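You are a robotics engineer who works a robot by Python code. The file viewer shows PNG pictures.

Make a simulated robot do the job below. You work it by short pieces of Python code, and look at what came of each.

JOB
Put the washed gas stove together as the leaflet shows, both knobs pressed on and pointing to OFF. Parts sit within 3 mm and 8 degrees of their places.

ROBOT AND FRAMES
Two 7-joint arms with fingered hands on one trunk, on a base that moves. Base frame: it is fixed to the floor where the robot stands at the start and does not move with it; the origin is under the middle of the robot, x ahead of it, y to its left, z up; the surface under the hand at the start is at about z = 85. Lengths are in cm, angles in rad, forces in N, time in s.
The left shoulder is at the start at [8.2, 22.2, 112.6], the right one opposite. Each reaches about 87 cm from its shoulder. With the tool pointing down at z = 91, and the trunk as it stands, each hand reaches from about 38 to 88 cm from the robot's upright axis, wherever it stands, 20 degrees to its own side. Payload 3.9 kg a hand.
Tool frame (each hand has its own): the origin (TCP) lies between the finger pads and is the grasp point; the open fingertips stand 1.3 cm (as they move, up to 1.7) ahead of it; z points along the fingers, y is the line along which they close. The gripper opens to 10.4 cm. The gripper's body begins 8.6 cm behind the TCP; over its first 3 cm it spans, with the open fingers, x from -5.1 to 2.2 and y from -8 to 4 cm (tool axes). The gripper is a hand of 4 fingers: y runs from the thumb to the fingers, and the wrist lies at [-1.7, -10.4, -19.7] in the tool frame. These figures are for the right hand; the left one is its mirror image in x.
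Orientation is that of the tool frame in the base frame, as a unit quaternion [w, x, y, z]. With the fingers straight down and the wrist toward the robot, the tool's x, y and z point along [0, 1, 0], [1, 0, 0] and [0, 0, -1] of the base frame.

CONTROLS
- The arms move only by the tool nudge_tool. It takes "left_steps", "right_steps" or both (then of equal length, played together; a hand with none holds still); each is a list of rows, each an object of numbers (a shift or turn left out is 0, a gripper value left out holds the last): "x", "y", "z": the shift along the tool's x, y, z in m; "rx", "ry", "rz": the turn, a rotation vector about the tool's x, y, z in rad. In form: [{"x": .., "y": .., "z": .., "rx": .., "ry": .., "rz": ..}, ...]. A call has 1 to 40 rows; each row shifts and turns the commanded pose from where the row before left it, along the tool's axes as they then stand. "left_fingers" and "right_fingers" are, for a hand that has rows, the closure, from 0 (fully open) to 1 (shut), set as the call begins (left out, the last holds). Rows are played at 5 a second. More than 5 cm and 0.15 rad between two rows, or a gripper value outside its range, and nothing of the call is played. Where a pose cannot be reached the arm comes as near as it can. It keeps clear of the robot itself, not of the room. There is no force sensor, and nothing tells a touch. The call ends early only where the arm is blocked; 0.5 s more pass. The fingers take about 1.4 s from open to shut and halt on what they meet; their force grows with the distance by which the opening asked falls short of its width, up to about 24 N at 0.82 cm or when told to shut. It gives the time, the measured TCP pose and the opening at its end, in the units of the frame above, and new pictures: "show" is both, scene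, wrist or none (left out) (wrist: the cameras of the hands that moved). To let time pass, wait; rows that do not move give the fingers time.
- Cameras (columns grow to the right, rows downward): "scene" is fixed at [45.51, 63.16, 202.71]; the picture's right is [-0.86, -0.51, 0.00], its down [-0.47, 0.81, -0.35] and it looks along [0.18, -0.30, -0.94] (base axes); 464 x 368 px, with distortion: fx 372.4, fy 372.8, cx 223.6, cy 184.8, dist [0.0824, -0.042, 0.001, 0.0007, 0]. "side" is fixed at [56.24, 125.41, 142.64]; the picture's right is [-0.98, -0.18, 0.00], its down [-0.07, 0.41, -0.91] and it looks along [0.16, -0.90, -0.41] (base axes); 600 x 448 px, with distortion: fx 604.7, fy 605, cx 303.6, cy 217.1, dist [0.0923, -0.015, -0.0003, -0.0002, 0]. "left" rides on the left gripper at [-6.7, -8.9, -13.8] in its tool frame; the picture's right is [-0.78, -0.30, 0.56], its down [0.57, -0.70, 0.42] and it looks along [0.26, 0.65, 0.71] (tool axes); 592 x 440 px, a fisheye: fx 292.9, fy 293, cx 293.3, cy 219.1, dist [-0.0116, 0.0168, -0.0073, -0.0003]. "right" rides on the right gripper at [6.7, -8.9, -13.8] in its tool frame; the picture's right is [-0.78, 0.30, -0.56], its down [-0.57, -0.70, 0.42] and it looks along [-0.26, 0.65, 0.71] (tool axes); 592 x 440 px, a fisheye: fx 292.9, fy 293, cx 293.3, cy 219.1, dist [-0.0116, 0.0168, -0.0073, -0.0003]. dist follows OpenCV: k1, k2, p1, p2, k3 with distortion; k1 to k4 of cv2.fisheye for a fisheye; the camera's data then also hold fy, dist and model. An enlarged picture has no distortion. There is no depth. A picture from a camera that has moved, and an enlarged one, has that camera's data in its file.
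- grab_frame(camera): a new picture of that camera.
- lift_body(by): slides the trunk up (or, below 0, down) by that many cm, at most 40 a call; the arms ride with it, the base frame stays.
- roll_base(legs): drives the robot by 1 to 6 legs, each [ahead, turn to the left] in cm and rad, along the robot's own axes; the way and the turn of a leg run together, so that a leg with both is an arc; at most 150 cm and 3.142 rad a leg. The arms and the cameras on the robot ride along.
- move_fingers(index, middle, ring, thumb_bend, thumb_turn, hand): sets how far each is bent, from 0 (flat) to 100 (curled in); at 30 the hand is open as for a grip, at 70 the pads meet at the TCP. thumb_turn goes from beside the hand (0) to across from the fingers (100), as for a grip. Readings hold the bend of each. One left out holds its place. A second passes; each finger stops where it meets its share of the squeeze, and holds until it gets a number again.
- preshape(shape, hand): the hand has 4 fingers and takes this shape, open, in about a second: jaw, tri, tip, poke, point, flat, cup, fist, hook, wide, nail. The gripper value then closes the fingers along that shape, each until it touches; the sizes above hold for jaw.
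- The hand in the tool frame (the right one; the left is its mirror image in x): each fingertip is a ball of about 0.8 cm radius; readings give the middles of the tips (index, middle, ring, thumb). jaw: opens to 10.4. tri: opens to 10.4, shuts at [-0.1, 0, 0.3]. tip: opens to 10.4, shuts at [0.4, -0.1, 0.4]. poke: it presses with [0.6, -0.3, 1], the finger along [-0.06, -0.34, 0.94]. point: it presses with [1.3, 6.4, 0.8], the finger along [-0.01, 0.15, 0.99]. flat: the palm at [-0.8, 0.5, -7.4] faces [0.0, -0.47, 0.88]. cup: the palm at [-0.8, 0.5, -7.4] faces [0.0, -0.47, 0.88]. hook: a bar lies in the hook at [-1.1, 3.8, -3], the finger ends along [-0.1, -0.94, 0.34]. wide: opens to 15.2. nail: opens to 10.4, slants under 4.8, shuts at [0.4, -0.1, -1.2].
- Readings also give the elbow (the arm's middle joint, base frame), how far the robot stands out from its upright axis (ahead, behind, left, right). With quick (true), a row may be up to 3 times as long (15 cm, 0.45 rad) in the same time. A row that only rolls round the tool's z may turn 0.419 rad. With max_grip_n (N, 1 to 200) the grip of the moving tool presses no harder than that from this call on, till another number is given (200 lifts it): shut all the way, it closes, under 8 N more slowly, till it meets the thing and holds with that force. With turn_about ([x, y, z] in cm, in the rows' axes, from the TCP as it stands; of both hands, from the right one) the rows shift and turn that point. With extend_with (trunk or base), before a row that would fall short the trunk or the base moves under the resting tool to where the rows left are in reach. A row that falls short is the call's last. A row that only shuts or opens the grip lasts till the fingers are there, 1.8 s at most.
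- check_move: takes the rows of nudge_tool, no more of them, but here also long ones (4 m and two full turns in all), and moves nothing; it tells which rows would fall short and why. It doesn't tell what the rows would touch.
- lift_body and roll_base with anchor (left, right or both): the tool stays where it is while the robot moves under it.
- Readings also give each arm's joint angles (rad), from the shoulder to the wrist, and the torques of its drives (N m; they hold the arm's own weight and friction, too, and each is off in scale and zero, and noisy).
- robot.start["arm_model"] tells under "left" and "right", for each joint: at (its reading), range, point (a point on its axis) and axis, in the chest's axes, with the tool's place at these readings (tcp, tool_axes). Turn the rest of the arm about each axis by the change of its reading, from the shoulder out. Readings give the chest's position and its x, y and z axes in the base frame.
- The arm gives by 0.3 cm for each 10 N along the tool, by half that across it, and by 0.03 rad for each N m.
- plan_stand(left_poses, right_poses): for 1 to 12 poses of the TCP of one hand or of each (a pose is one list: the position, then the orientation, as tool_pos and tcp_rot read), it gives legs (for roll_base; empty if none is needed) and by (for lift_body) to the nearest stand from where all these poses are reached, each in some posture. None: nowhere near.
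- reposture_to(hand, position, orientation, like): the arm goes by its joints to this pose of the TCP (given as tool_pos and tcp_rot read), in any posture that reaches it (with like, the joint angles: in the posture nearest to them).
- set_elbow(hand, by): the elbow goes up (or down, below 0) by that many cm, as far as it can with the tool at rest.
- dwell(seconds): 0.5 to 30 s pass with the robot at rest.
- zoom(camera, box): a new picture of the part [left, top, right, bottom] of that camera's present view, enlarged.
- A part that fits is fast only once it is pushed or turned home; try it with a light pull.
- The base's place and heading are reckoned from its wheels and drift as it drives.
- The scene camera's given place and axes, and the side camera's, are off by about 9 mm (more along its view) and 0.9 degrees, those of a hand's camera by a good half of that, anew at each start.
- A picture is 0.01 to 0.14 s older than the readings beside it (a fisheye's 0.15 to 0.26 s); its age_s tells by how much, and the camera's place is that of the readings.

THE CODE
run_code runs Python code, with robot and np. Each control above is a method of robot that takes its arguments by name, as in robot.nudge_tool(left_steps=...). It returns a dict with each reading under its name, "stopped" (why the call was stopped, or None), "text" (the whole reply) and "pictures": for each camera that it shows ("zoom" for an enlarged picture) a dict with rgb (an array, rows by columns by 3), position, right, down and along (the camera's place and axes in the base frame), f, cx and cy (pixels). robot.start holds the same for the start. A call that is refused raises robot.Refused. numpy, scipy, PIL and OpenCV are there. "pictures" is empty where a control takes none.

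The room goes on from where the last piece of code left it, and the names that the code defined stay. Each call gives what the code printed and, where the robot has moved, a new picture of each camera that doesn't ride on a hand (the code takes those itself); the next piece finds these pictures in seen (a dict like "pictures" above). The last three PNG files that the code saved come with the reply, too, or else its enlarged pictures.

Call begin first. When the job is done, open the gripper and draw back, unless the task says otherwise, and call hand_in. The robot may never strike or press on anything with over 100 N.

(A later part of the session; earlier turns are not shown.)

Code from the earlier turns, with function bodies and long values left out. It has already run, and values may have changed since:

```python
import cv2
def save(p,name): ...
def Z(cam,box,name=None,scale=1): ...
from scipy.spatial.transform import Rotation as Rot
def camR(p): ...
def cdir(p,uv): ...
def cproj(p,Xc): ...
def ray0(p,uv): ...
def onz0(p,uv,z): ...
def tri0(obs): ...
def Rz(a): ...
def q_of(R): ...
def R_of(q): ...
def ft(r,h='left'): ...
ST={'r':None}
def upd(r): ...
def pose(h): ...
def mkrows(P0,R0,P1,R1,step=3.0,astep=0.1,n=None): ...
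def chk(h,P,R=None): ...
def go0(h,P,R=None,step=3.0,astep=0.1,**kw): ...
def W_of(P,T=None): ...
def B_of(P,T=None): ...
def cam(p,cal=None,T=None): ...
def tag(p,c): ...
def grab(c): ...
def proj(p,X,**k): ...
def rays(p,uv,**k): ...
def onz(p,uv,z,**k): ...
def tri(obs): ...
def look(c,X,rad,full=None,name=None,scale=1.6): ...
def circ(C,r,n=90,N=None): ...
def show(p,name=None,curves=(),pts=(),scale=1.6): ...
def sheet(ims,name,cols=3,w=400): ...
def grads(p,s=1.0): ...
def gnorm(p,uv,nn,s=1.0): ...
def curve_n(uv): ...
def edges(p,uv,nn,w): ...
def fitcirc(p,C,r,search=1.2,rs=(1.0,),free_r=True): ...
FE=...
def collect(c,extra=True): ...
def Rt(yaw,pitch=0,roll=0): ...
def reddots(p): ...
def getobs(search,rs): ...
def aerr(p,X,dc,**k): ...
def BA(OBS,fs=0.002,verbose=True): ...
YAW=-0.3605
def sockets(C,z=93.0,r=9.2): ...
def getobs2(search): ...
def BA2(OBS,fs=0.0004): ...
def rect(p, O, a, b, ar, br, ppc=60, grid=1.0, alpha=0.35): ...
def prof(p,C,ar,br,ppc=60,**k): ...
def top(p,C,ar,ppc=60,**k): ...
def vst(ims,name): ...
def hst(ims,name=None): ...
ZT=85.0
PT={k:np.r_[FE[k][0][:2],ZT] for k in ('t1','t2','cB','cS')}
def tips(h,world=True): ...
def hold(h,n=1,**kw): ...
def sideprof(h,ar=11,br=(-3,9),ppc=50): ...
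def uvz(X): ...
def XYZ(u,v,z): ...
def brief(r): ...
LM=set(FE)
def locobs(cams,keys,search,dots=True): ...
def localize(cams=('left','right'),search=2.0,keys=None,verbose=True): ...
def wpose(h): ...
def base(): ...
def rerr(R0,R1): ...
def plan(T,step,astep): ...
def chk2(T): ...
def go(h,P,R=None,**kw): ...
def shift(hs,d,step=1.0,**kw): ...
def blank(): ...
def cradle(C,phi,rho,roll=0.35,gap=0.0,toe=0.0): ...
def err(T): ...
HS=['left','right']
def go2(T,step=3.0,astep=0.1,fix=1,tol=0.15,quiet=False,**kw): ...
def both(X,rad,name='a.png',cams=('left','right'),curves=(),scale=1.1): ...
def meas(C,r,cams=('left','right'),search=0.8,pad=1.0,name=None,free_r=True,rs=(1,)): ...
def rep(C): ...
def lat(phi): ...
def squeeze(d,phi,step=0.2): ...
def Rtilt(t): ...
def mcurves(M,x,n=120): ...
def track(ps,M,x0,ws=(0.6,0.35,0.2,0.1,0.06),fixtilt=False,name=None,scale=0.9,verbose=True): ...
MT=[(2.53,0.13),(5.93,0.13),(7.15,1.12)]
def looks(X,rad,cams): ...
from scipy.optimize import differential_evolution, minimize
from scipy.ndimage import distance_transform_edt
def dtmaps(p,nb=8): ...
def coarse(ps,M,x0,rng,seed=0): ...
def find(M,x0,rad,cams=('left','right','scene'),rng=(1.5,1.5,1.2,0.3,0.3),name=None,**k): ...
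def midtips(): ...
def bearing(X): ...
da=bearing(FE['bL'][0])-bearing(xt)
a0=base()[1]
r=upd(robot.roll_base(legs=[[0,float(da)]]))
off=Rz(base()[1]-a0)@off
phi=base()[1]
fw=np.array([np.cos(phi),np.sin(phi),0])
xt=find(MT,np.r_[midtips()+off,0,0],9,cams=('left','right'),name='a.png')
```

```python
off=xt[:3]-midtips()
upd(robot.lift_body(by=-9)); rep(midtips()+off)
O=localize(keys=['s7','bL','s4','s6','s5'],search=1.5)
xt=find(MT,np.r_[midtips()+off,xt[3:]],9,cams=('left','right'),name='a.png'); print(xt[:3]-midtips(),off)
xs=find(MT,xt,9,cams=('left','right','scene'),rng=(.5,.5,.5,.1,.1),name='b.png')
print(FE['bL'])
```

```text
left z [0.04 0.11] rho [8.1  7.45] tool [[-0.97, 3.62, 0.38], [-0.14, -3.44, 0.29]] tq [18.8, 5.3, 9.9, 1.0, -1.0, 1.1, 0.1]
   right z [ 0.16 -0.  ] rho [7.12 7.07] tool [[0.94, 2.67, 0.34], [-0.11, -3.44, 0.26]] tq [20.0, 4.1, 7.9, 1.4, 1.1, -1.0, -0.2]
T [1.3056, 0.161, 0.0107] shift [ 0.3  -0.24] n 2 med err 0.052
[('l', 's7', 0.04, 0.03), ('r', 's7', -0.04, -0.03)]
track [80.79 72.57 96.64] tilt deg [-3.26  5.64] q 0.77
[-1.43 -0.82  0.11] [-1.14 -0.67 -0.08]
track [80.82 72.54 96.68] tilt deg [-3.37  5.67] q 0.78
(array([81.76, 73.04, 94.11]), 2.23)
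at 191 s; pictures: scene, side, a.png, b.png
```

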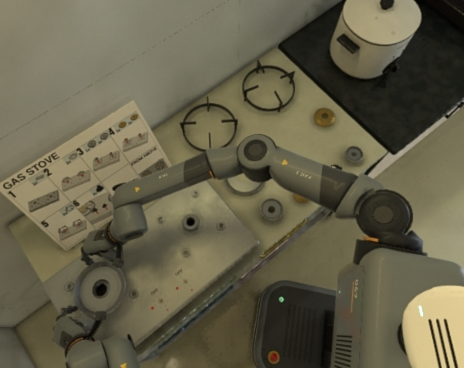

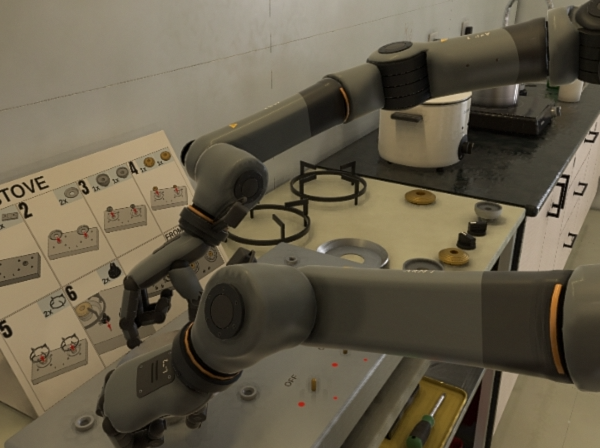

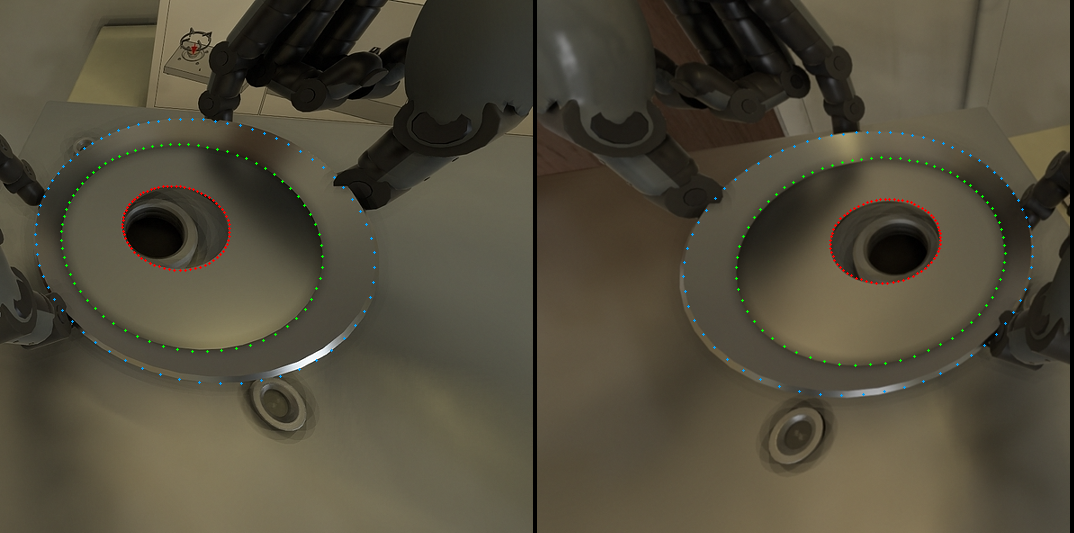

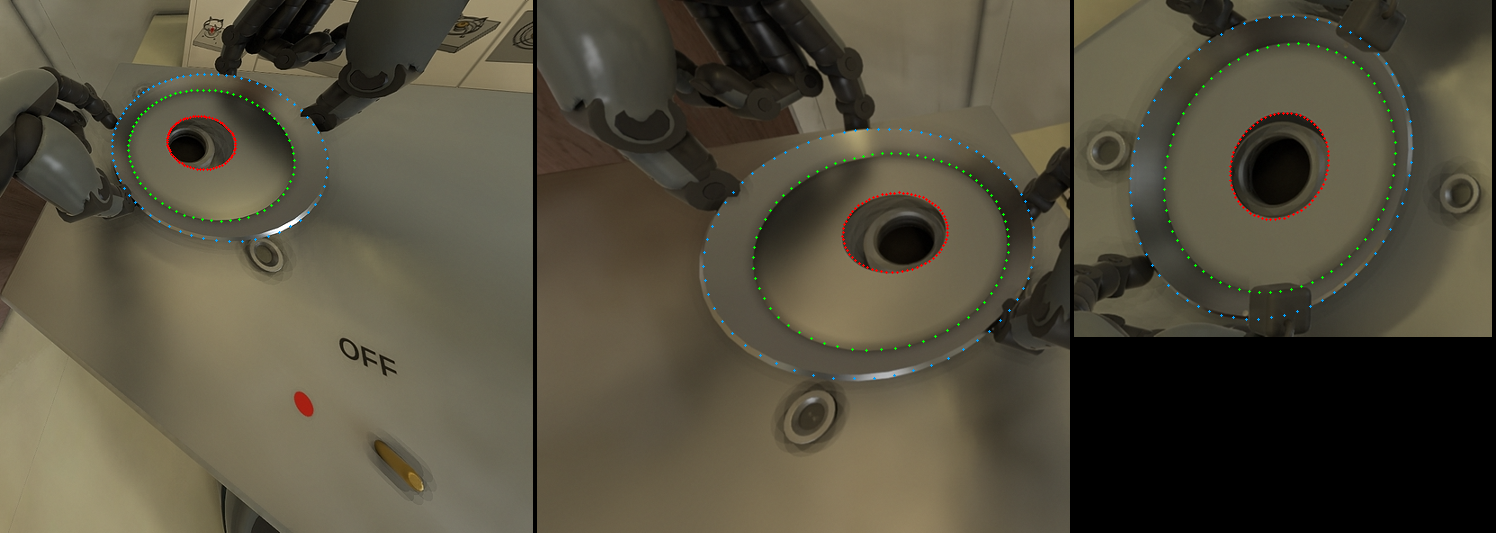

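```python
B=FE['bL'][0]
d=np.r_[B[:2]-xs[:2],94.8-xs[2]]; off=xs[:3]-midtips()
shift(HS,d,step=0.4); rep(B)
xs=find(MT,np.r_[midtips()+off,xs[3:]],9,rng=(.8,.8,.6,.15,.15),name='b.png'); print(xs[:3]-B)
```

```text
left z [0.42 0.49] rho [8.32 7.26] tool [[-0.97, 3.62, 0.38], [-0.14, -3.44, 0.29]] tq [19.3, 5.9, 9.7, 1.5, -1.0, 1.0, 0.1]
   right z [0.57 0.5 ] rho [7.39 6.91] tool [[0.99, 3.03, 0.4], [-0.13, -3.59, 0.22]] tq [20.2, 4.4, 7.2, 1.7, 1.1, -0.9, -0.1]
track [82.1  73.39 94.57] tilt deg [-3.6   6.88] q 0.65
[0.34 0.35 0.46]
at 193 s; pictures: scene, side, b.png
```

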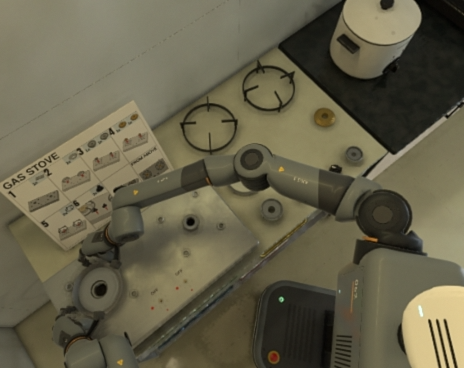

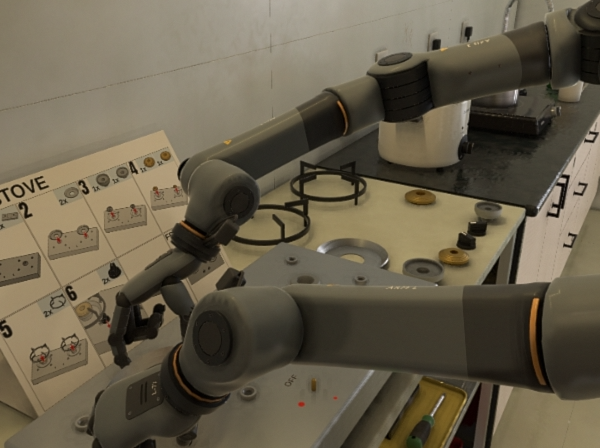

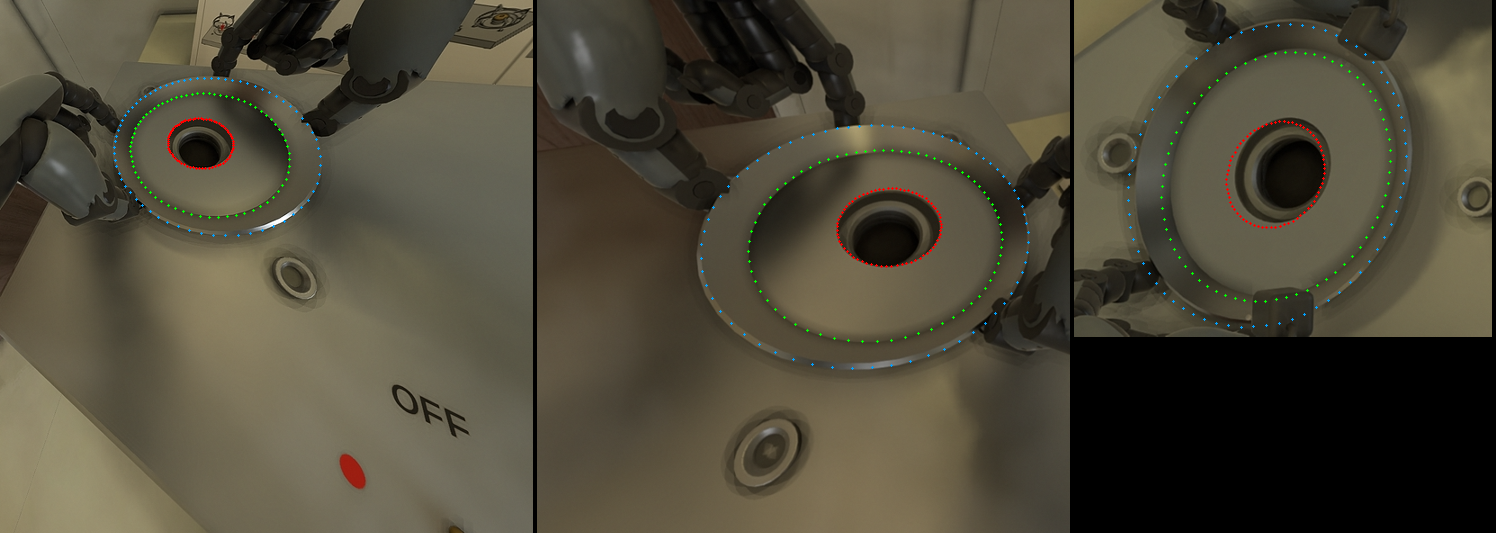

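```python
def scene_xy(M,x,rad,c='scene',rng=0.6,name=None):
    p=look(c,x[:3],rad); y=coarse([p],M,x,(rng,rng,0.01,0.01,0.01)); y,q=track([p],M,y,ws=(0.15,0.08),fixtilt=True,verbose=False,name=name)
    return onz(p,proj(p,y[:3]),x[2])[0],q
c,q=scene_xy(MT,xs,9); print(c-B,q)
meas(FE['s7'][0],0.95)
d=np.r_[(B-0.3*xs[:3]-0.7*c)[:2],0]; print(d)
shift(HS,d,step=0.3)
xs[:3]+=d; c,q=scene_xy(MT,xs,9); print(c-B,q); rep(B)
shift(HS,[0,0,-0.9],step=0.25); rep(B)
xs=find(MT,np.r_[B[:2],93.8,xs[3:]],9,rng=(.8,.8,.6,.15,.15),name='b.png'); print(xs[:3]-B)
```

```text
[ 0.17 -0.    0.46] 0.8861111111111111
  left [73.33 69.48 93.11] d [-0.03  0.24] r 0.976 q 1.00
  right [73.33 69.45 93.11] d [-0.03  0.21] r 0.975 q 1.00
  tri (array([73.32, 69.46, 93.06]), [0.0, 0.0])
[-0.22 -0.1   0.  ]
[ 0.02 -0.09  0.46] 0.8222222222222222
   left z [0.36 0.43] rho [8.24 7.32] tool [[-0.97, 3.62, 0.38], [-0.14, -3.44, 0.29]] tq [19.0, 6.4, 9.8, 1.2, -0.9, 1.0, 0.0]
   right z [0.55 0.48] rho [7.23 6.99] tool [[0.99, 3.03, 0.4], [-0.13, -3.59, 0.22]] tq [20.8, 4.9, 7.6, 0.8, 1.0, -0.8, -0.1]
   left z [-0.62 -0.53] rho [8.01 7.26] tool [[-0.97, 3.62, 0.38], [-0.14, -3.44, 0.29]] tq [19.2, 5.6, 9.2, 1.5, -0.8, 1.0, 0.0]
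   right z [-0.52 -0.49] rho [7.23 7.19] tool [[0.88, 2.76, 0.47], [-0.13, -3.59, 0.22]] tq [21.4, 4.2, 6.6, 2.5, 1.2, -0.8, -0.1]
track [81.65 73.15 93.64] tilt deg [-2.43  5.64] q 0.69
[-0.11  0.11 -0.47]
at 195 s; pictures: scene, side, b.png
```

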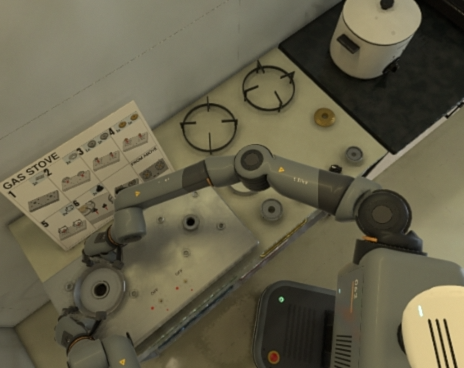

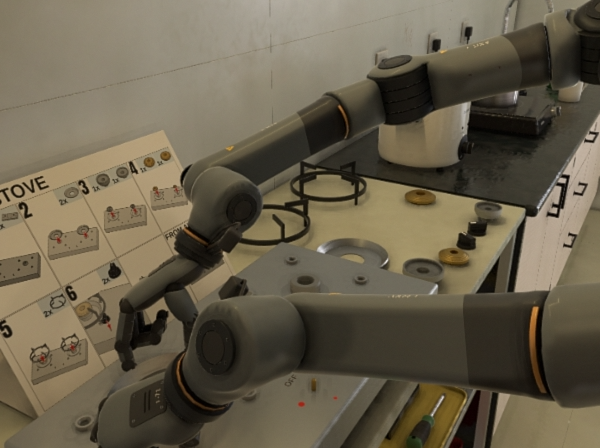

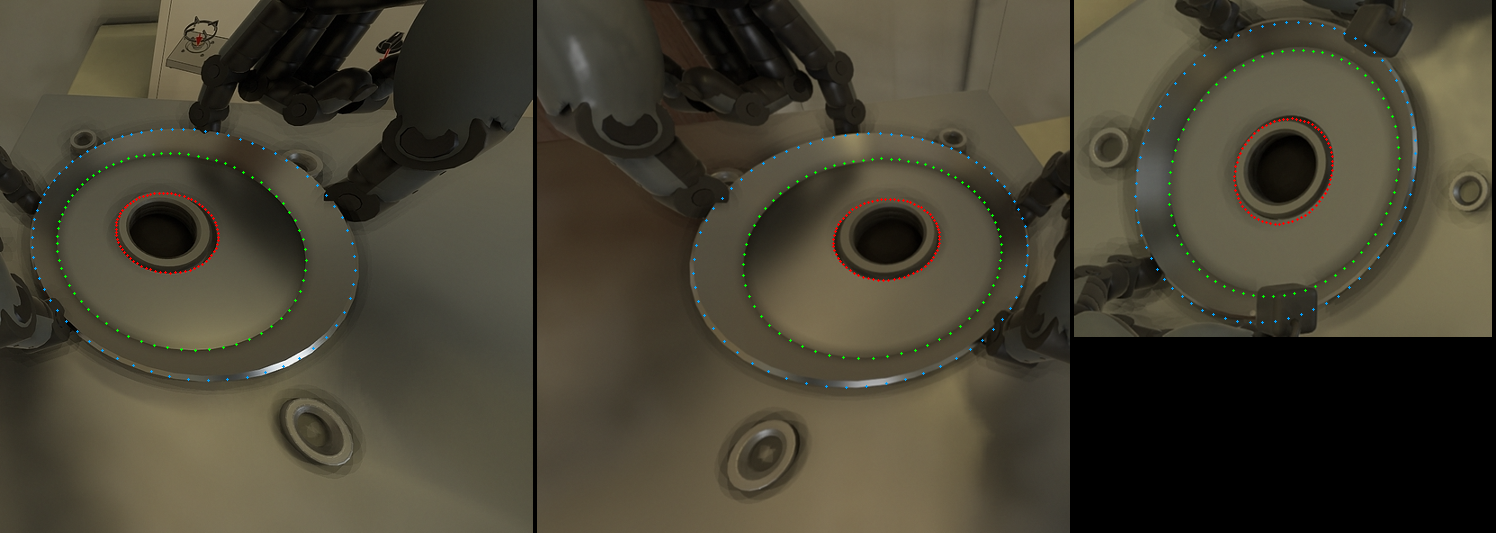

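```python
squeeze(-0.8,phi,step=0.08); rep(B)
xs=find(MT,np.r_[B[:2],93.0,0,0],9,rng=(.5,.5,.8,.15,.15))
squeeze(-1.0,phi,step=0.1); rep(B)
xs=find(MT,np.r_[B[:2],92.8,0,0],9,rng=(.5,.5,.8,.15,.15),name='b.png'); print(xs[:3]-B)
```

```text
left z [-0.64 -0.57] rho [8.69 8.05] tool [[-0.97, 3.62, 0.38], [-0.24, -3.5, 0.31]] tq [19.0, 7.0, 9.3, 0.6, -1.0, 0.7, 0.0]
   right z [-0.26 -0.29] rho [7.78 7.81] tool [[1.04, 3.23, 0.46], [-0.1, -3.55, 0.21]] tq [20.1, 5.6, 7.5, 0.6, 0.9, -0.8, -0.1]
track [81.87 73.24 92.8 ] tilt deg [0.56 1.3 ] q 0.64
   left z [-0.56 -0.51] rho [9.49 8.7 ] tool [[-0.97, 3.62, 0.38], [-0.31, -3.57, 0.38]] tq [18.1, 7.7, 8.6, 0.3, -1.1, 0.5, -0.1]
   right z [-0.35 -0.33] rho [8.75 8.72] tool [[0.98, 3.32, 0.49], [-0.1, -3.55, 0.21]] tq [19.8, 6.1, 7.3, 1.1, 0.9, -0.8, -0.1]
track [81.84 73.22 92.8 ] tilt deg [-0.23  1.39] q 0.68
[ 0.08  0.18 -1.3 ]
at 200 s; pictures: scene, side, b.png
```

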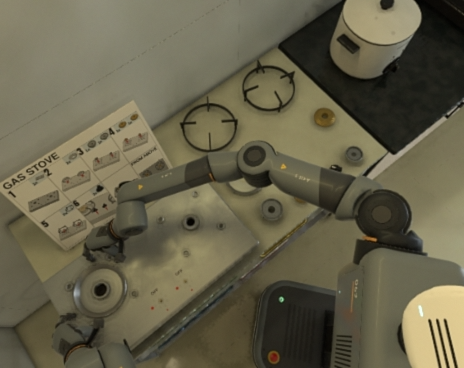

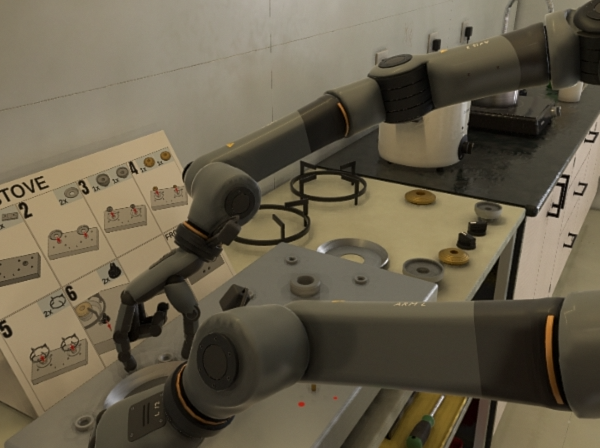

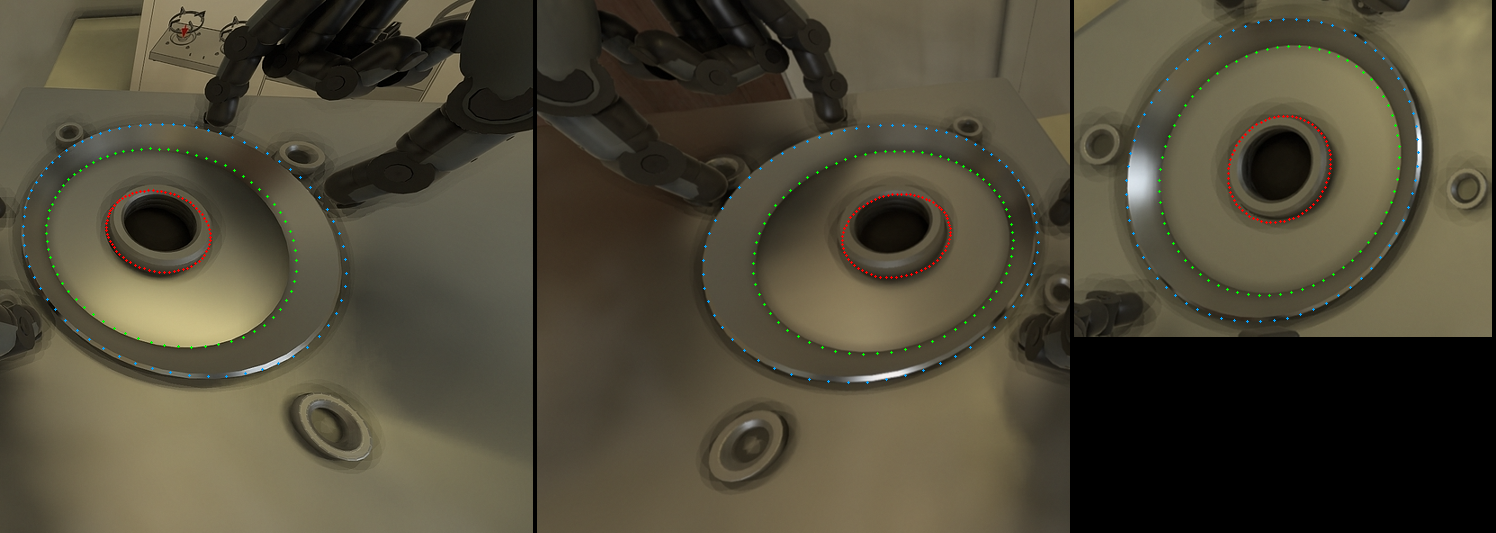

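```python
upd(robot.lift_body(by=13))
p=look('side',[B[0],B[1],93],10,name='a.png',scale=1.5)
x,q=track([p,look('scene',[B[0],B[1],93],10)],MT,np.r_[B[:2],92.6,0,0],ws=(0.2,0.1,0.06)); print(x[:3]-B)
LM-={'t2'}
shift(HS,-10*fw,step=2)
def face(X):
    da=bearing(X)-base()[1]; r=upd(robot.roll_base(legs=[[0,float(da)]])); print(brief(r),uvz(base()[0]))
TG=XYZ(29,53.5,ZT)
face(TG); phi=base()[1]; fw=np.array([np.cos(phi),np.sin(phi),0])
O=localize(search=1.5)
hst([grab('left')['rgb'],grab('right')['rgb']],'b.png')
```

```text
track [81.88 73.09 92.57] tilt deg [ 0.32 -0.05] q 0.73
[ 0.12  0.05 -1.54]
['robot x, y, heading: [13.95, 46.14, -0.723]'] [[48.67 -2.57  0.  ]]
T [0.7887, 0.4873, 0.0064] shift [-0.48  0.07] n 3 med err 0.05
[('l', 'cB', 0.01, 0.01), ('l', 't1', 0.01, 0.16), ('r', 't1', -0.02, -0.04)]
at 207 s; pictures: scene, side, a.png, b.png
```

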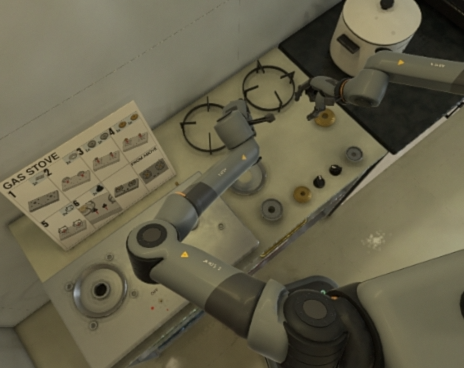

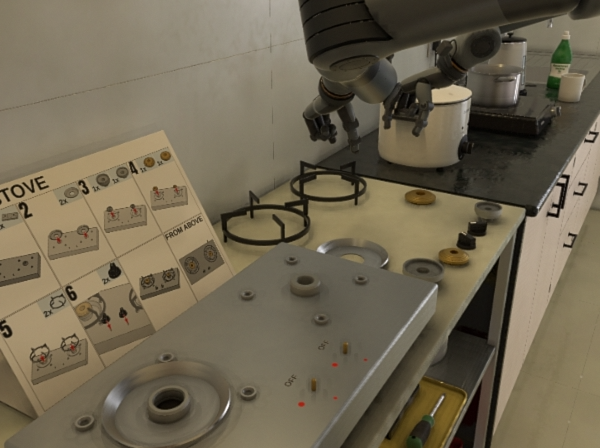

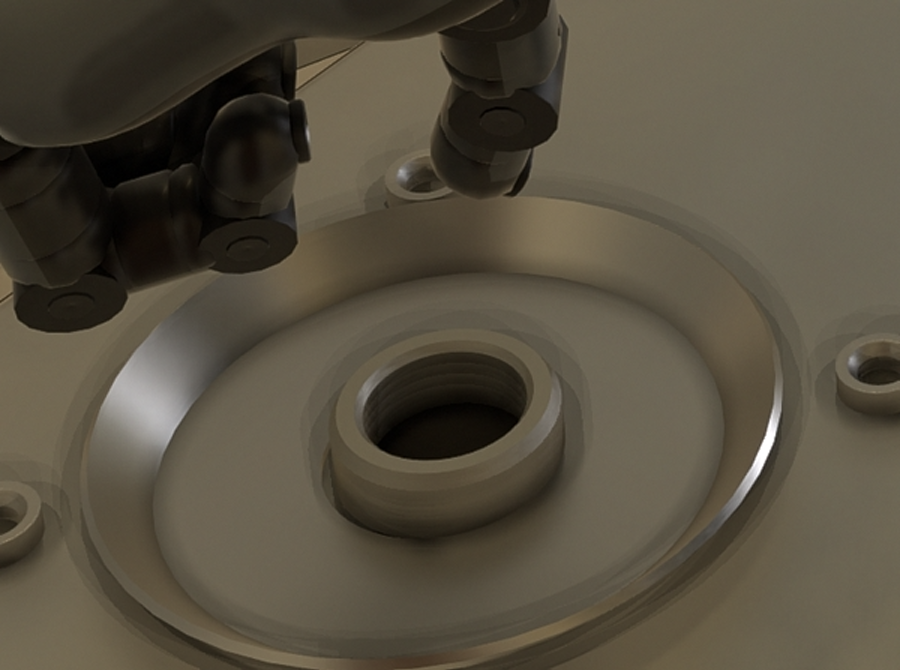

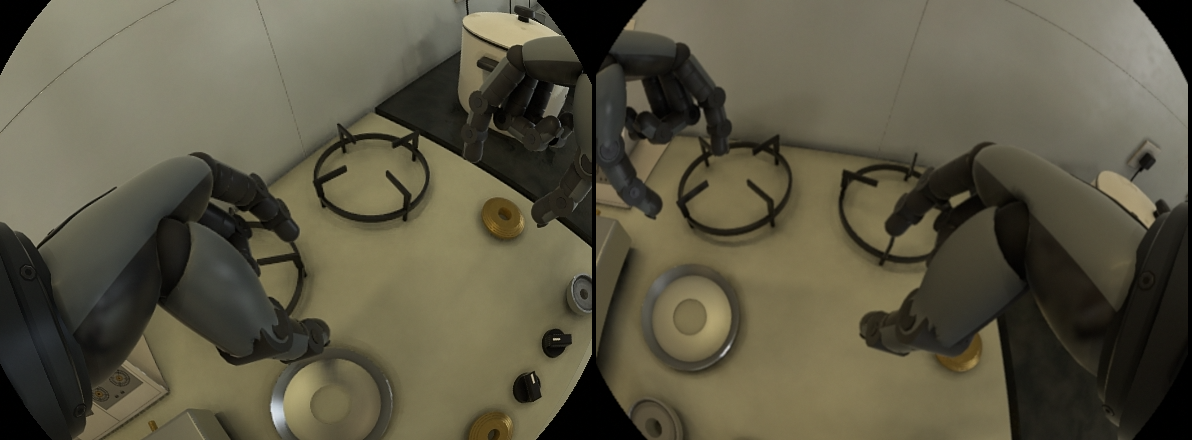

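```python
for h in HS: upd(robot.move_fingers(index=47,thumb_bend=47,hand=h))
upd(robot.dwell(seconds=1))
TIP={h:np.array(ST['r'][h+'_fingertips'])[[0,3]] for h in HS}; print(TIP)
upd(robot.lift_body(by=-4))
Tl=cradle(PT['t1']+[0,0,19],phi,8.0,gap=8)['left']
Tr=cradle(PT['t1']+[0,0,12],phi,4.7)['right']
print(chk2({'left':Tl,'right':Tr}))
go2({'left':Tl,'right':Tr},step=2)
meas(FE['t1'][0],2.53,cams=('right',))
go('right',*cradle(PT['t1']+[0,0,1.4],phi,4.7)['right'],step=1.2,tol=0.1)
t=tips('right')[[0,3]]-PT['t1']; print(t,np.linalg.norm(t[:,:2],axis=1))
hst([grab('left')['rgb'],grab('right')['rgb']],'b.png')
```

```text
{'left': array([[-1.02,  3.77,  0.45],
       [-0.09, -3.85,  0.32]]), 'right': array([[ 0.93,  3.65,  0.44],
       [-0.1 , -3.8 ,  0.25]])}
['every row is in reach']
go {'left': ([-0.03, 0.03, 0.05], 0.007), 'right': ([0.02, 0.02, 0.09], 0.004)}
  right [65.56 19.68 85.14] d [-0.24  0.16] r 2.513 q 1.00
go {'right': ([0.05, -0.13, -0.04], 0.006)}
[[ 1.68 -4.54  1.35]
 [-4.61 -0.59  1.38]] [4.84 4.65]
at 218 s; pictures: scene, side, b.png
```

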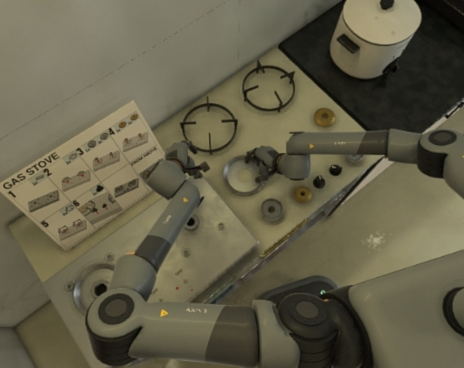

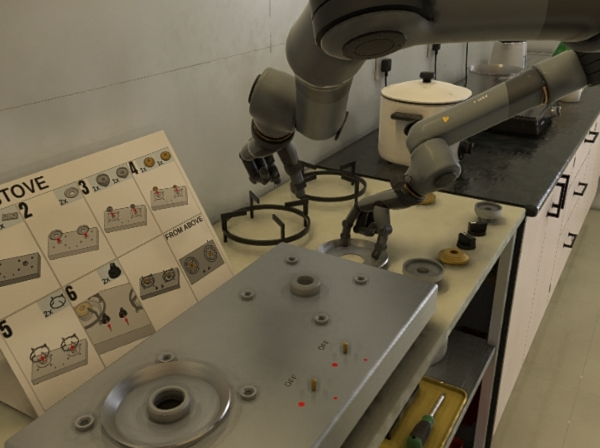

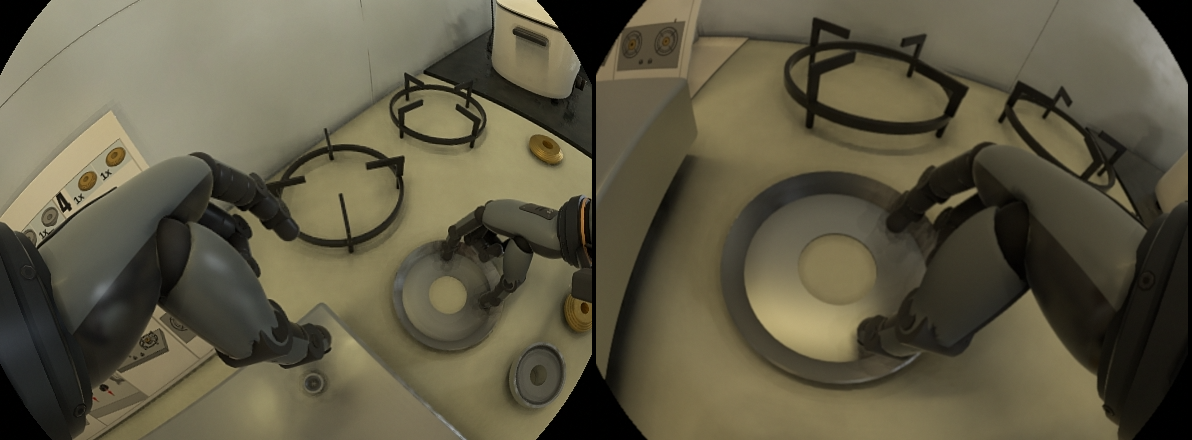

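```python
dd=(TG-PT['t1']); dd/=np.linalg.norm(dd); print(dd,np.linalg.norm(TG-PT['t1']))
shift('right',dd*5,step=0.3)
x=find(MT,np.r_[PT['t1']+dd*3,0,0],11,cams=('left','right'),rng=(3,3,.2,.05,.05),name='a.png')
t=tips('right')[[0,3]]-x[:3]; print(t,np.linalg.norm(t[:,:2],axis=1),ST['r']['right_joint torques'])
```

```text
[-0.44 -0.9   0.  ] 12.527705042338381
track [64.41 15.91 84.96] tilt deg [-0.44 -0.4 ] q 0.67
[[ 1.05 -5.43  1.43]
 [-5.34 -1.25  1.48]] [5.53 5.49] [15.0, 4.06, 5.5, 1.2, 0.08, 0.08, -0.37]
at 222 s; pictures: scene, side, a.png
```

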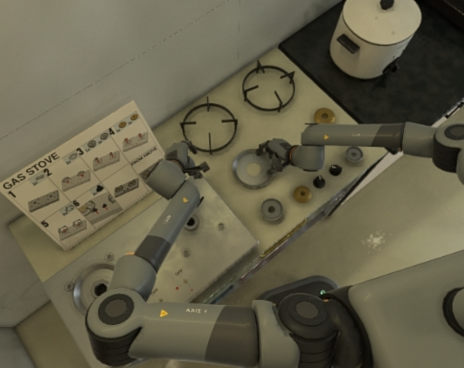

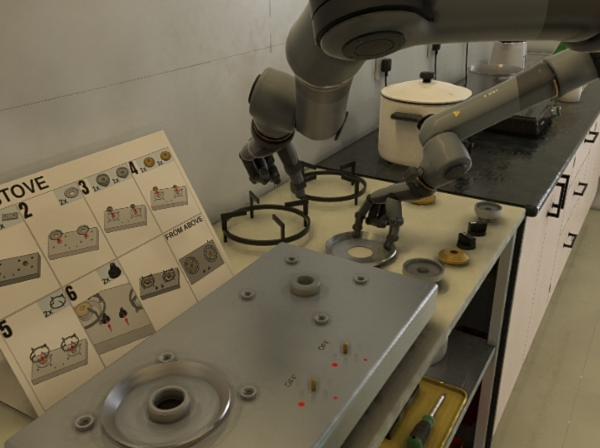

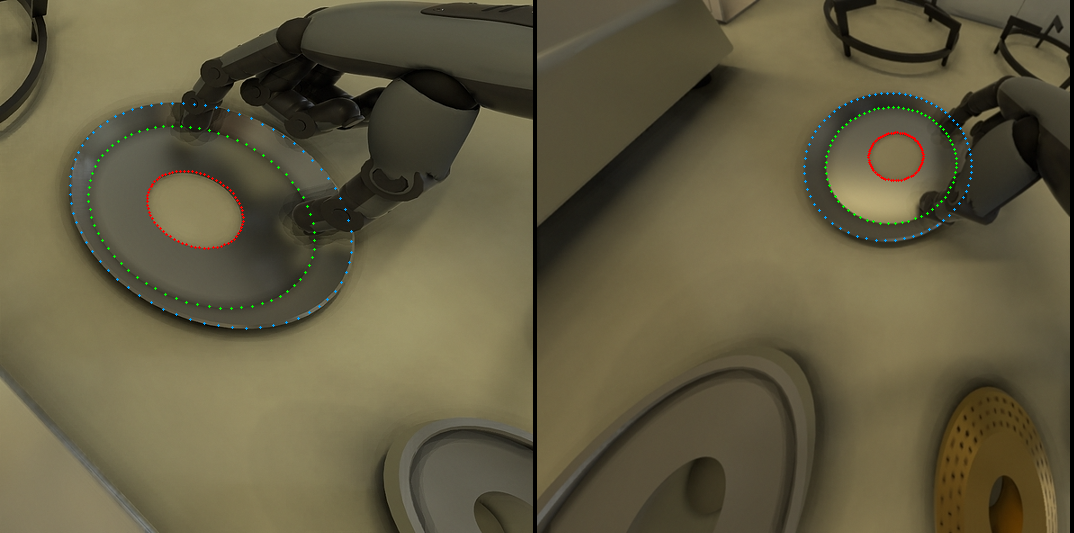

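```python
TG=XYZ(29,51.5,ZT)
shift('right',np.r_[(TG-x[:3])[:2],0],step=0.4); shift('right',-dd*0.5,step=0.3); shift('right',[0,0,10],step=1.5)
LM-={'t1'}
x=find(MT,np.r_[TG,0,0],9,cams=('right','scene'),rng=(2,2,.2,.05,.05)); C=np.r_[x[:2],ZT]; print(uvz(C))
ang=bearing(FE['bR'][0])-bearing(C); phi=YAW+np.pi/4-ang; print('turn needed',ang,'cradle rel. heading',phi-base()[1])
T=cradle(C+[0,0,14],phi,8.0,gap=1.5); print(chk2({'right':T['right']}))
go('right',*T['right'],step=2); print(chk2({'left':T['left']}))
go('left',*T['left'],step=2)
for h in HS: print(ST['r'][h+'_joint angles'],ST['r'][h+'_elbow'])
hst([grab('left')['rgb'],grab('right')['rgb']],'b.png')
```

```text
track [57.95  9.03 85.1 ] tilt deg [-0.18 -0.26] q 0.84
[[28.89 51.04 85.  ]]
turn needed 0.665574956636797 cradle rel. heading 0.4759201822946482
['every row is in reach']
go {'right': ([0.04, 0.09, -0.11], 0.005)}
['every row is in reach']
go {'left': ([0.04, -0.04, 0.13], 0.004)}
[0.716, 0.927, -1.311, 2.019, 0.199, -1.216, 2.11] [60.38, 60.56, 123.72]
[1.808, 0.494, -2.515, 1.199, -2.428, -0.353, -1.082] [26.1, 3.52, 144.39]
at 235 s; pictures: scene, side, b.png
```

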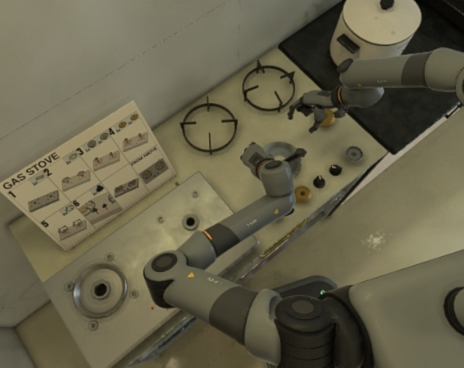

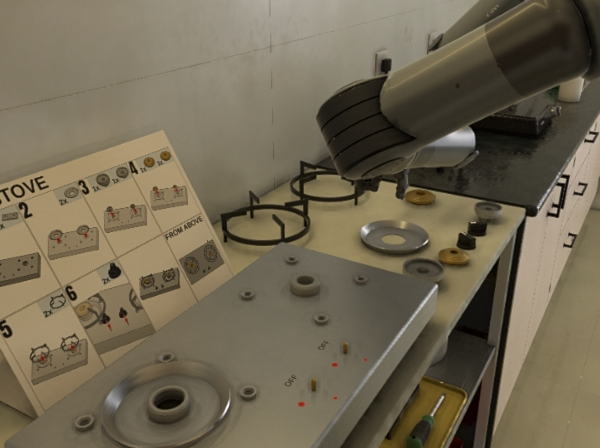

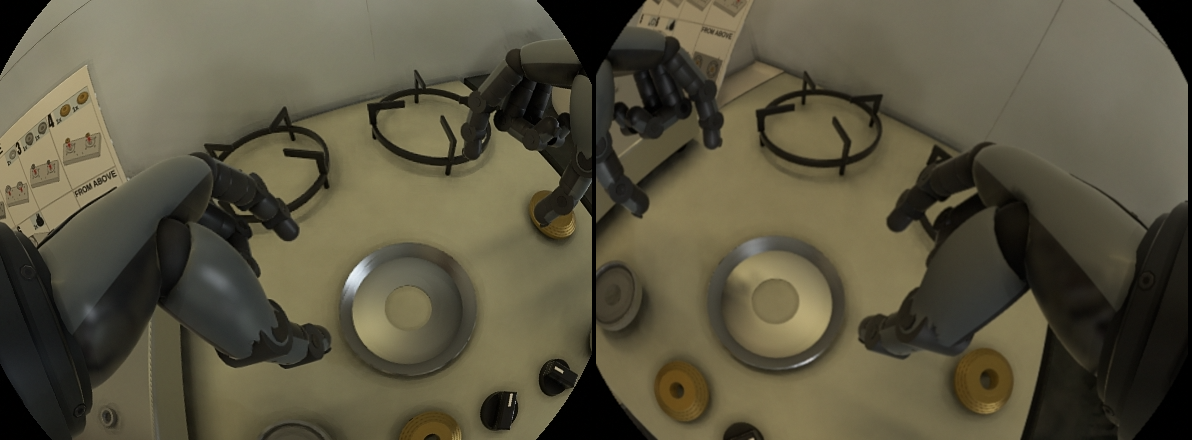

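```python
print(ST['r']['chest position'])
upd(robot.lift_body(by=-9))
o=meas(C+[0,0,0.13],2.53); Cm=np.r_[np.mean([a['C'] for a in o],0)[:2],ZT]
TIP={h:np.array(ST['r'][h+'_fingertips'])[[0,3]] for h in HS}
go2(cradle(Cm+[0,0,2.5],phi,8.0,gap=0.7),step=1.0)
o=meas(C+[0,0,0.13],2.53); Cm=np.r_[(np.mean([a['C'] for a in o],0)[:2]+Cm[:2])/2,ZT]
go2(cradle(Cm+[0,0,1.0],phi,8.0,gap=0.6),step=0.4,tol=0.1); rep(Cm)
squeeze(0.5,phi); rep(Cm)
squeeze(0.25,phi); rep(Cm)
squeeze(0.15,phi); rep(Cm)
x=find(MT,np.r_[Cm,0,0],9,cams=('left','right'),name='a.png')
```

```text
[13.83, 46.39, 136.61]
  left [58.2   9.16 85.13] d [0.25 0.13] r 2.550 q 1.00
  right [57.93  9.18 85.13] d [-0.02  0.14] r 2.531 q 1.00
  tri (array([58.1 ,  9.18, 85.06]), [0.12, 0.12])
go {'left': ([0.12, 0.05, 0.22], 0.004), 'right': ([-0.05, -0.02, 0.1], 0.003)}
  left [58.22  9.17 85.13] d [0.27 0.14] r 2.550 q 1.00
  right [58.02  9.2  85.13] d [0.07 0.17] r 2.530 q 1.00
  tri (array([58.14,  9.19, 85.1 ]), [0.09, 0.09])
go {'left': ([-0.15, -0.1, -0.01], 0.004), 'right': ([0.06, 0.13, 0.09], 0.007)}
   left z [0.98 1.17] rho [8.32 8.56] tool [[-1.02, 3.77, 0.45], [-0.09, -3.93, 0.15]] tq [10.6, 4.1, 6.7, 3.3, -1.2, -0.1, 0.0]
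   right z [1.07 1.15] rho [8.39 8.49] tool [[1.0, 3.68, 0.44], [-0.13, -3.69, 0.16]] tq [18.6, 5.7, 1.7, -3.7, -0.1, 0.1, -0.3]
   left z [0.94 1.1 ] rho [8.15 8.07] tool [[-1.02, 3.77, 0.45], [-0.09, -3.77, 0.17]] tq [10.7, 3.1, 6.4, 3.7, -1.0, 0.2, -0.0]
   right z [1.17 1.18] rho [8.09 8.21] tool [[1.0, 3.68, 0.44], [-0.17, -3.81, 0.22]] tq [18.8, 5.2, 2.7, -3.3, 0.1, -0.1, -0.1]
   left z [1.07 1.06] rho [7.72 7.75] tool [[-1.02, 3.77, 0.45], [-0.13, -4.15, 0.36]] tq [11.3, 4.8, 7.5, 4.1, -1.1, -0.0, -0.1]
   right z [1.05 1.06] rho [7.97 8.06] tool [[1.0, 3.68, 0.44], [-0.17, -3.81, 0.22]] tq [17.3, 3.6, 3.8, -3.6, 0.2, -0.2, -0.2]
   left z [0.97 1.21] rho [7.62 7.56] tool [[-1.02, 3.73, 0.52], [-0.21, -3.76, 0.16]] tq [11.5, 3.4, 7.1, 4.2, -1.0, 0.1, -0.1]
   right z [1.   1.07] rho [7.97 8.02] tool [[0.96, 3.72, 0.49], [-0.17, -3.81, 0.22]] tq [17.6, 3.2, 3.5, -2.5, 0.1, -0.6, -0.2]
track [58.32  8.88 85.03] tilt deg [-0.91 -1.61] q 0.77
at 244 s; pictures: scene, side, a.png
```

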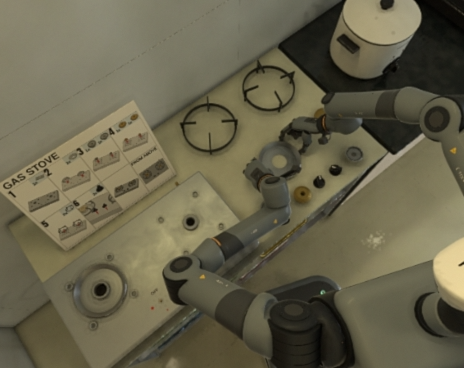

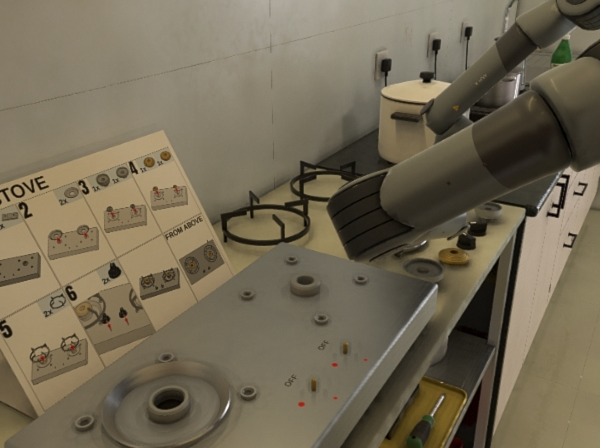

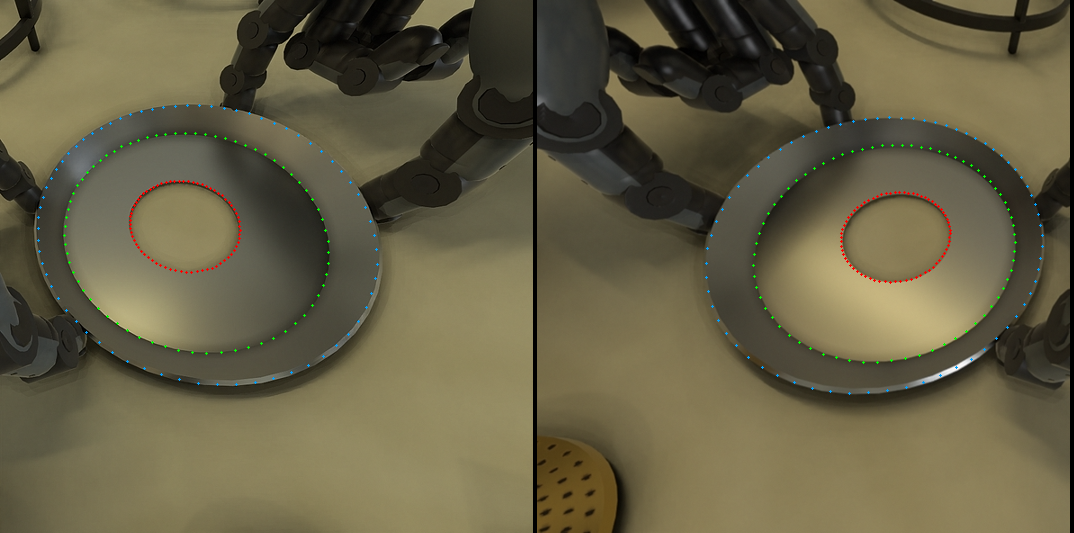

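```python
print(ST['r']['left_elbow'],ST['r']['chest position'])
squeeze(0.17,phi); rep(x[:3])
upd(robot.lift_body(by=1.5)); rep(x[:3])
x=find(MT,np.r_[x[:2],86.8,0,0],9,cams=('left','right'))
for i in range(2):
    upd(robot.dwell(seconds=2)); rep(x[:3]); x=find(MT,np.r_[x[:2],86.8,0,0],9,cams=('left','right'),name='a.png')
```

```text
[59.59, 58.9, 112.72] [13.82, 46.36, 127.46]
   left z [1.15 1.15] rho [7.71 8.02] tool [[-0.97, 3.84, 0.35], [-0.12, -4.1, 0.3]] tq [11.5, 4.2, 7.4, 3.6, -1.2, 0.2, -0.0]
   right z [1.05 0.94] rho [7.29 7.86] tool [[1.06, 3.82, 0.39], [-0.36, -3.81, 0.2]] tq [17.5, 4.2, 4.2, -3.4, 0.5, -0.6, 0.0]
   left z [2.24 2.18] rho [7.68 7.5 ] tool [[-0.97, 3.84, 0.35], [-0.22, -3.13, 0.33]] tq [13.9, 3.9, 8.8, 5.6, -1.6, 0.3, 0.1]
   right z [2.41 2.46] rho [7.37 7.69] tool [[1.06, 3.82, 0.39], [-0.31, -3.62, 0.03]] tq [19.7, 4.9, 3.9, -3.6, 0.4, -0.5, -0.1]
track [58.47  8.98 86.44] tilt deg [-3.96 -6.86] q 0.75
   left z [0.69 0.8 ] rho [7.39 7.41] tool [[-0.94, 3.72, 0.53], [-0.22, -3.13, 0.33]] tq [13.2, 3.1, 8.6, 5.4, -1.6, 0.5, 0.0]
   right z [1.01 1.04] rho [7.4  7.79] tool [[1.06, 3.82, 0.39], [-0.2, -3.7, 0.1]] tq [19.4, 4.9, 4.6, -3.4, 0.4, -0.4, -0.1]
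track [58.61  8.88 86.55] tilt deg [-4.49 -6.46] q 0.70
   left z [0.58 0.69] rho [7.36 7.52] tool [[-0.94, 3.72, 0.53], [-0.22, -3.13, 0.33]] tq [13.2, 2.9, 8.6, 5.1, -1.6, 0.4, 0.0]
   right z [0.89 0.92] rho [7.25 7.8 ] tool [[1.06, 3.82, 0.39], [-0.2, -3.7, 0.1]] tq [19.9, 4.9, 4.4, -3.9, 0.3, -0.4, -0.1]
track [58.61  8.89 86.54] tilt deg [-4.5  -6.59] q 0.70
at 250 s; pictures: scene, side, a.png
```

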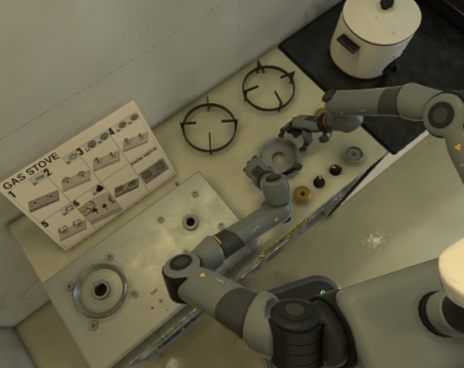

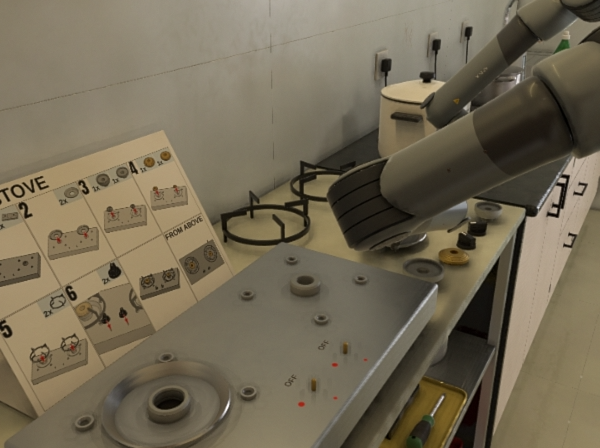

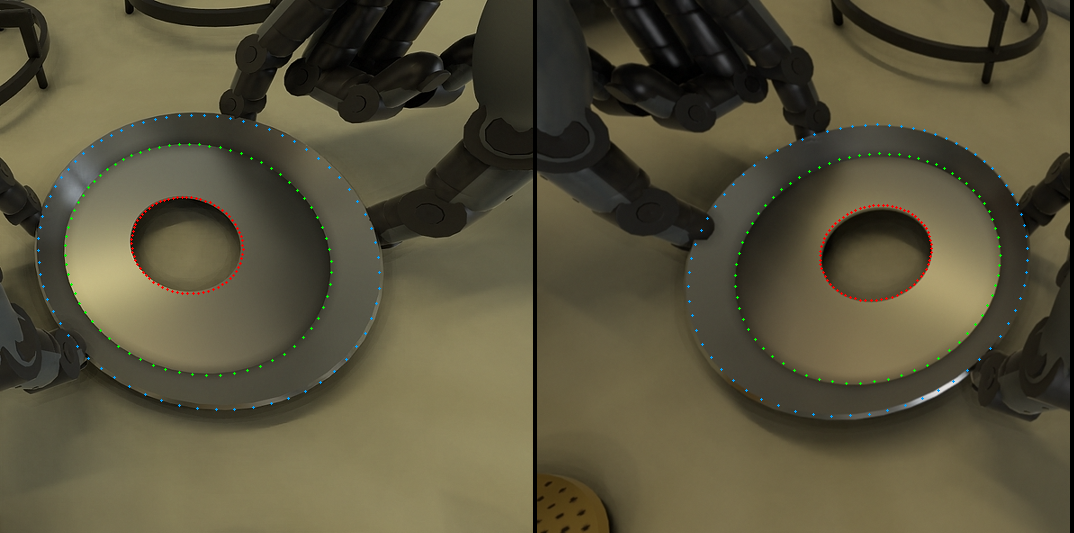

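```python
upd(robot.lift_body(by=-1.3)); rep(np.r_[x[:2],ZT])
x=find(MT,np.r_[x[:2],85.4,0,0],9,cams=('left','right'))
upd(robot.dwell(seconds=1)); rep(np.r_[x[:2],ZT])
upd(robot.lift_body(by=2)); rep(np.r_[x[:2],ZT])
x=find(MT,np.r_[x[:2],87.4,0,0],9,cams=('left','right'))
upd(robot.dwell(seconds=3)); rep(x[:3]); x=find(MT,np.r_[x[:2],87.4,0,0],9,cams=('left','right'),name='a.png')
```

```text
left z [1.16 1.13] rho [7.44 7.53] tool [[-0.96, 3.89, 0.37], [-0.19, -3.07, 0.31]] tq [11.7, 3.9, 7.6, 4.6, -1.4, 0.2, -0.0]
   right z [1.24 1.26] rho [7.23 7.83] tool [[1.06, 3.82, 0.39], [-0.2, -3.7, 0.1]] tq [19.1, 4.8, 3.4, -4.4, 0.3, -0.3, 0.0]
track [58.58  8.76 85.51] tilt deg [-3.   -4.62] q 0.68
   left z [1.19 1.16] rho [7.36 7.61] tool [[-1.04, 3.52, 0.37], [-0.26, -3.03, 0.28]] tq [11.9, 3.8, 7.4, 4.3, -1.1, 0.1, -0.1]
   right z [1.15 1.21] rho [7.  7.7] tool [[1.11, 3.73, 0.45], [-0.2, -3.7, 0.1]] tq [19.8, 5.1, 4.1, -4.0, 0.2, -0.4, -0.1]
   left z [3.01 2.99] rho [7.58 7.69] tool [[-1.01, 3.64, 0.37], [-0.21, -3.13, 0.28]] tq [13.2, 4.2, 8.7, 5.2, -1.4, 0.1, -0.0]
   right z [2.96 3.1 ] rho [7.2  7.63] tool [[0.97, 3.84, 0.41], [-0.08, -3.65, 0.09]] tq [19.7, 5.8, 3.4, -4.3, 0.4, -0.2, -0.1]
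track [58.59  8.81 87.45] tilt deg [-4.05 -4.75] q 0.82
   left z [0.71 0.65] rho [7.43 7.46] tool [[-1.03, 3.81, 0.34], [-0.23, -3.01, 0.27]] tq [12.9, 3.6, 8.5, 5.2, -1.5, 0.3, 0.0]
   right z [0.73 0.83] rho [7.26 7.63] tool [[0.97, 3.84, 0.41], [-0.2, -3.68, 0.07]] tq [19.0, 5.3, 3.7, -3.8, 0.2, -0.3, -0.0]
track [58.51  8.79 87.44] tilt deg [-3.94 -5.1 ] q 0.77
at 256 s; pictures: scene, side, a.png
```

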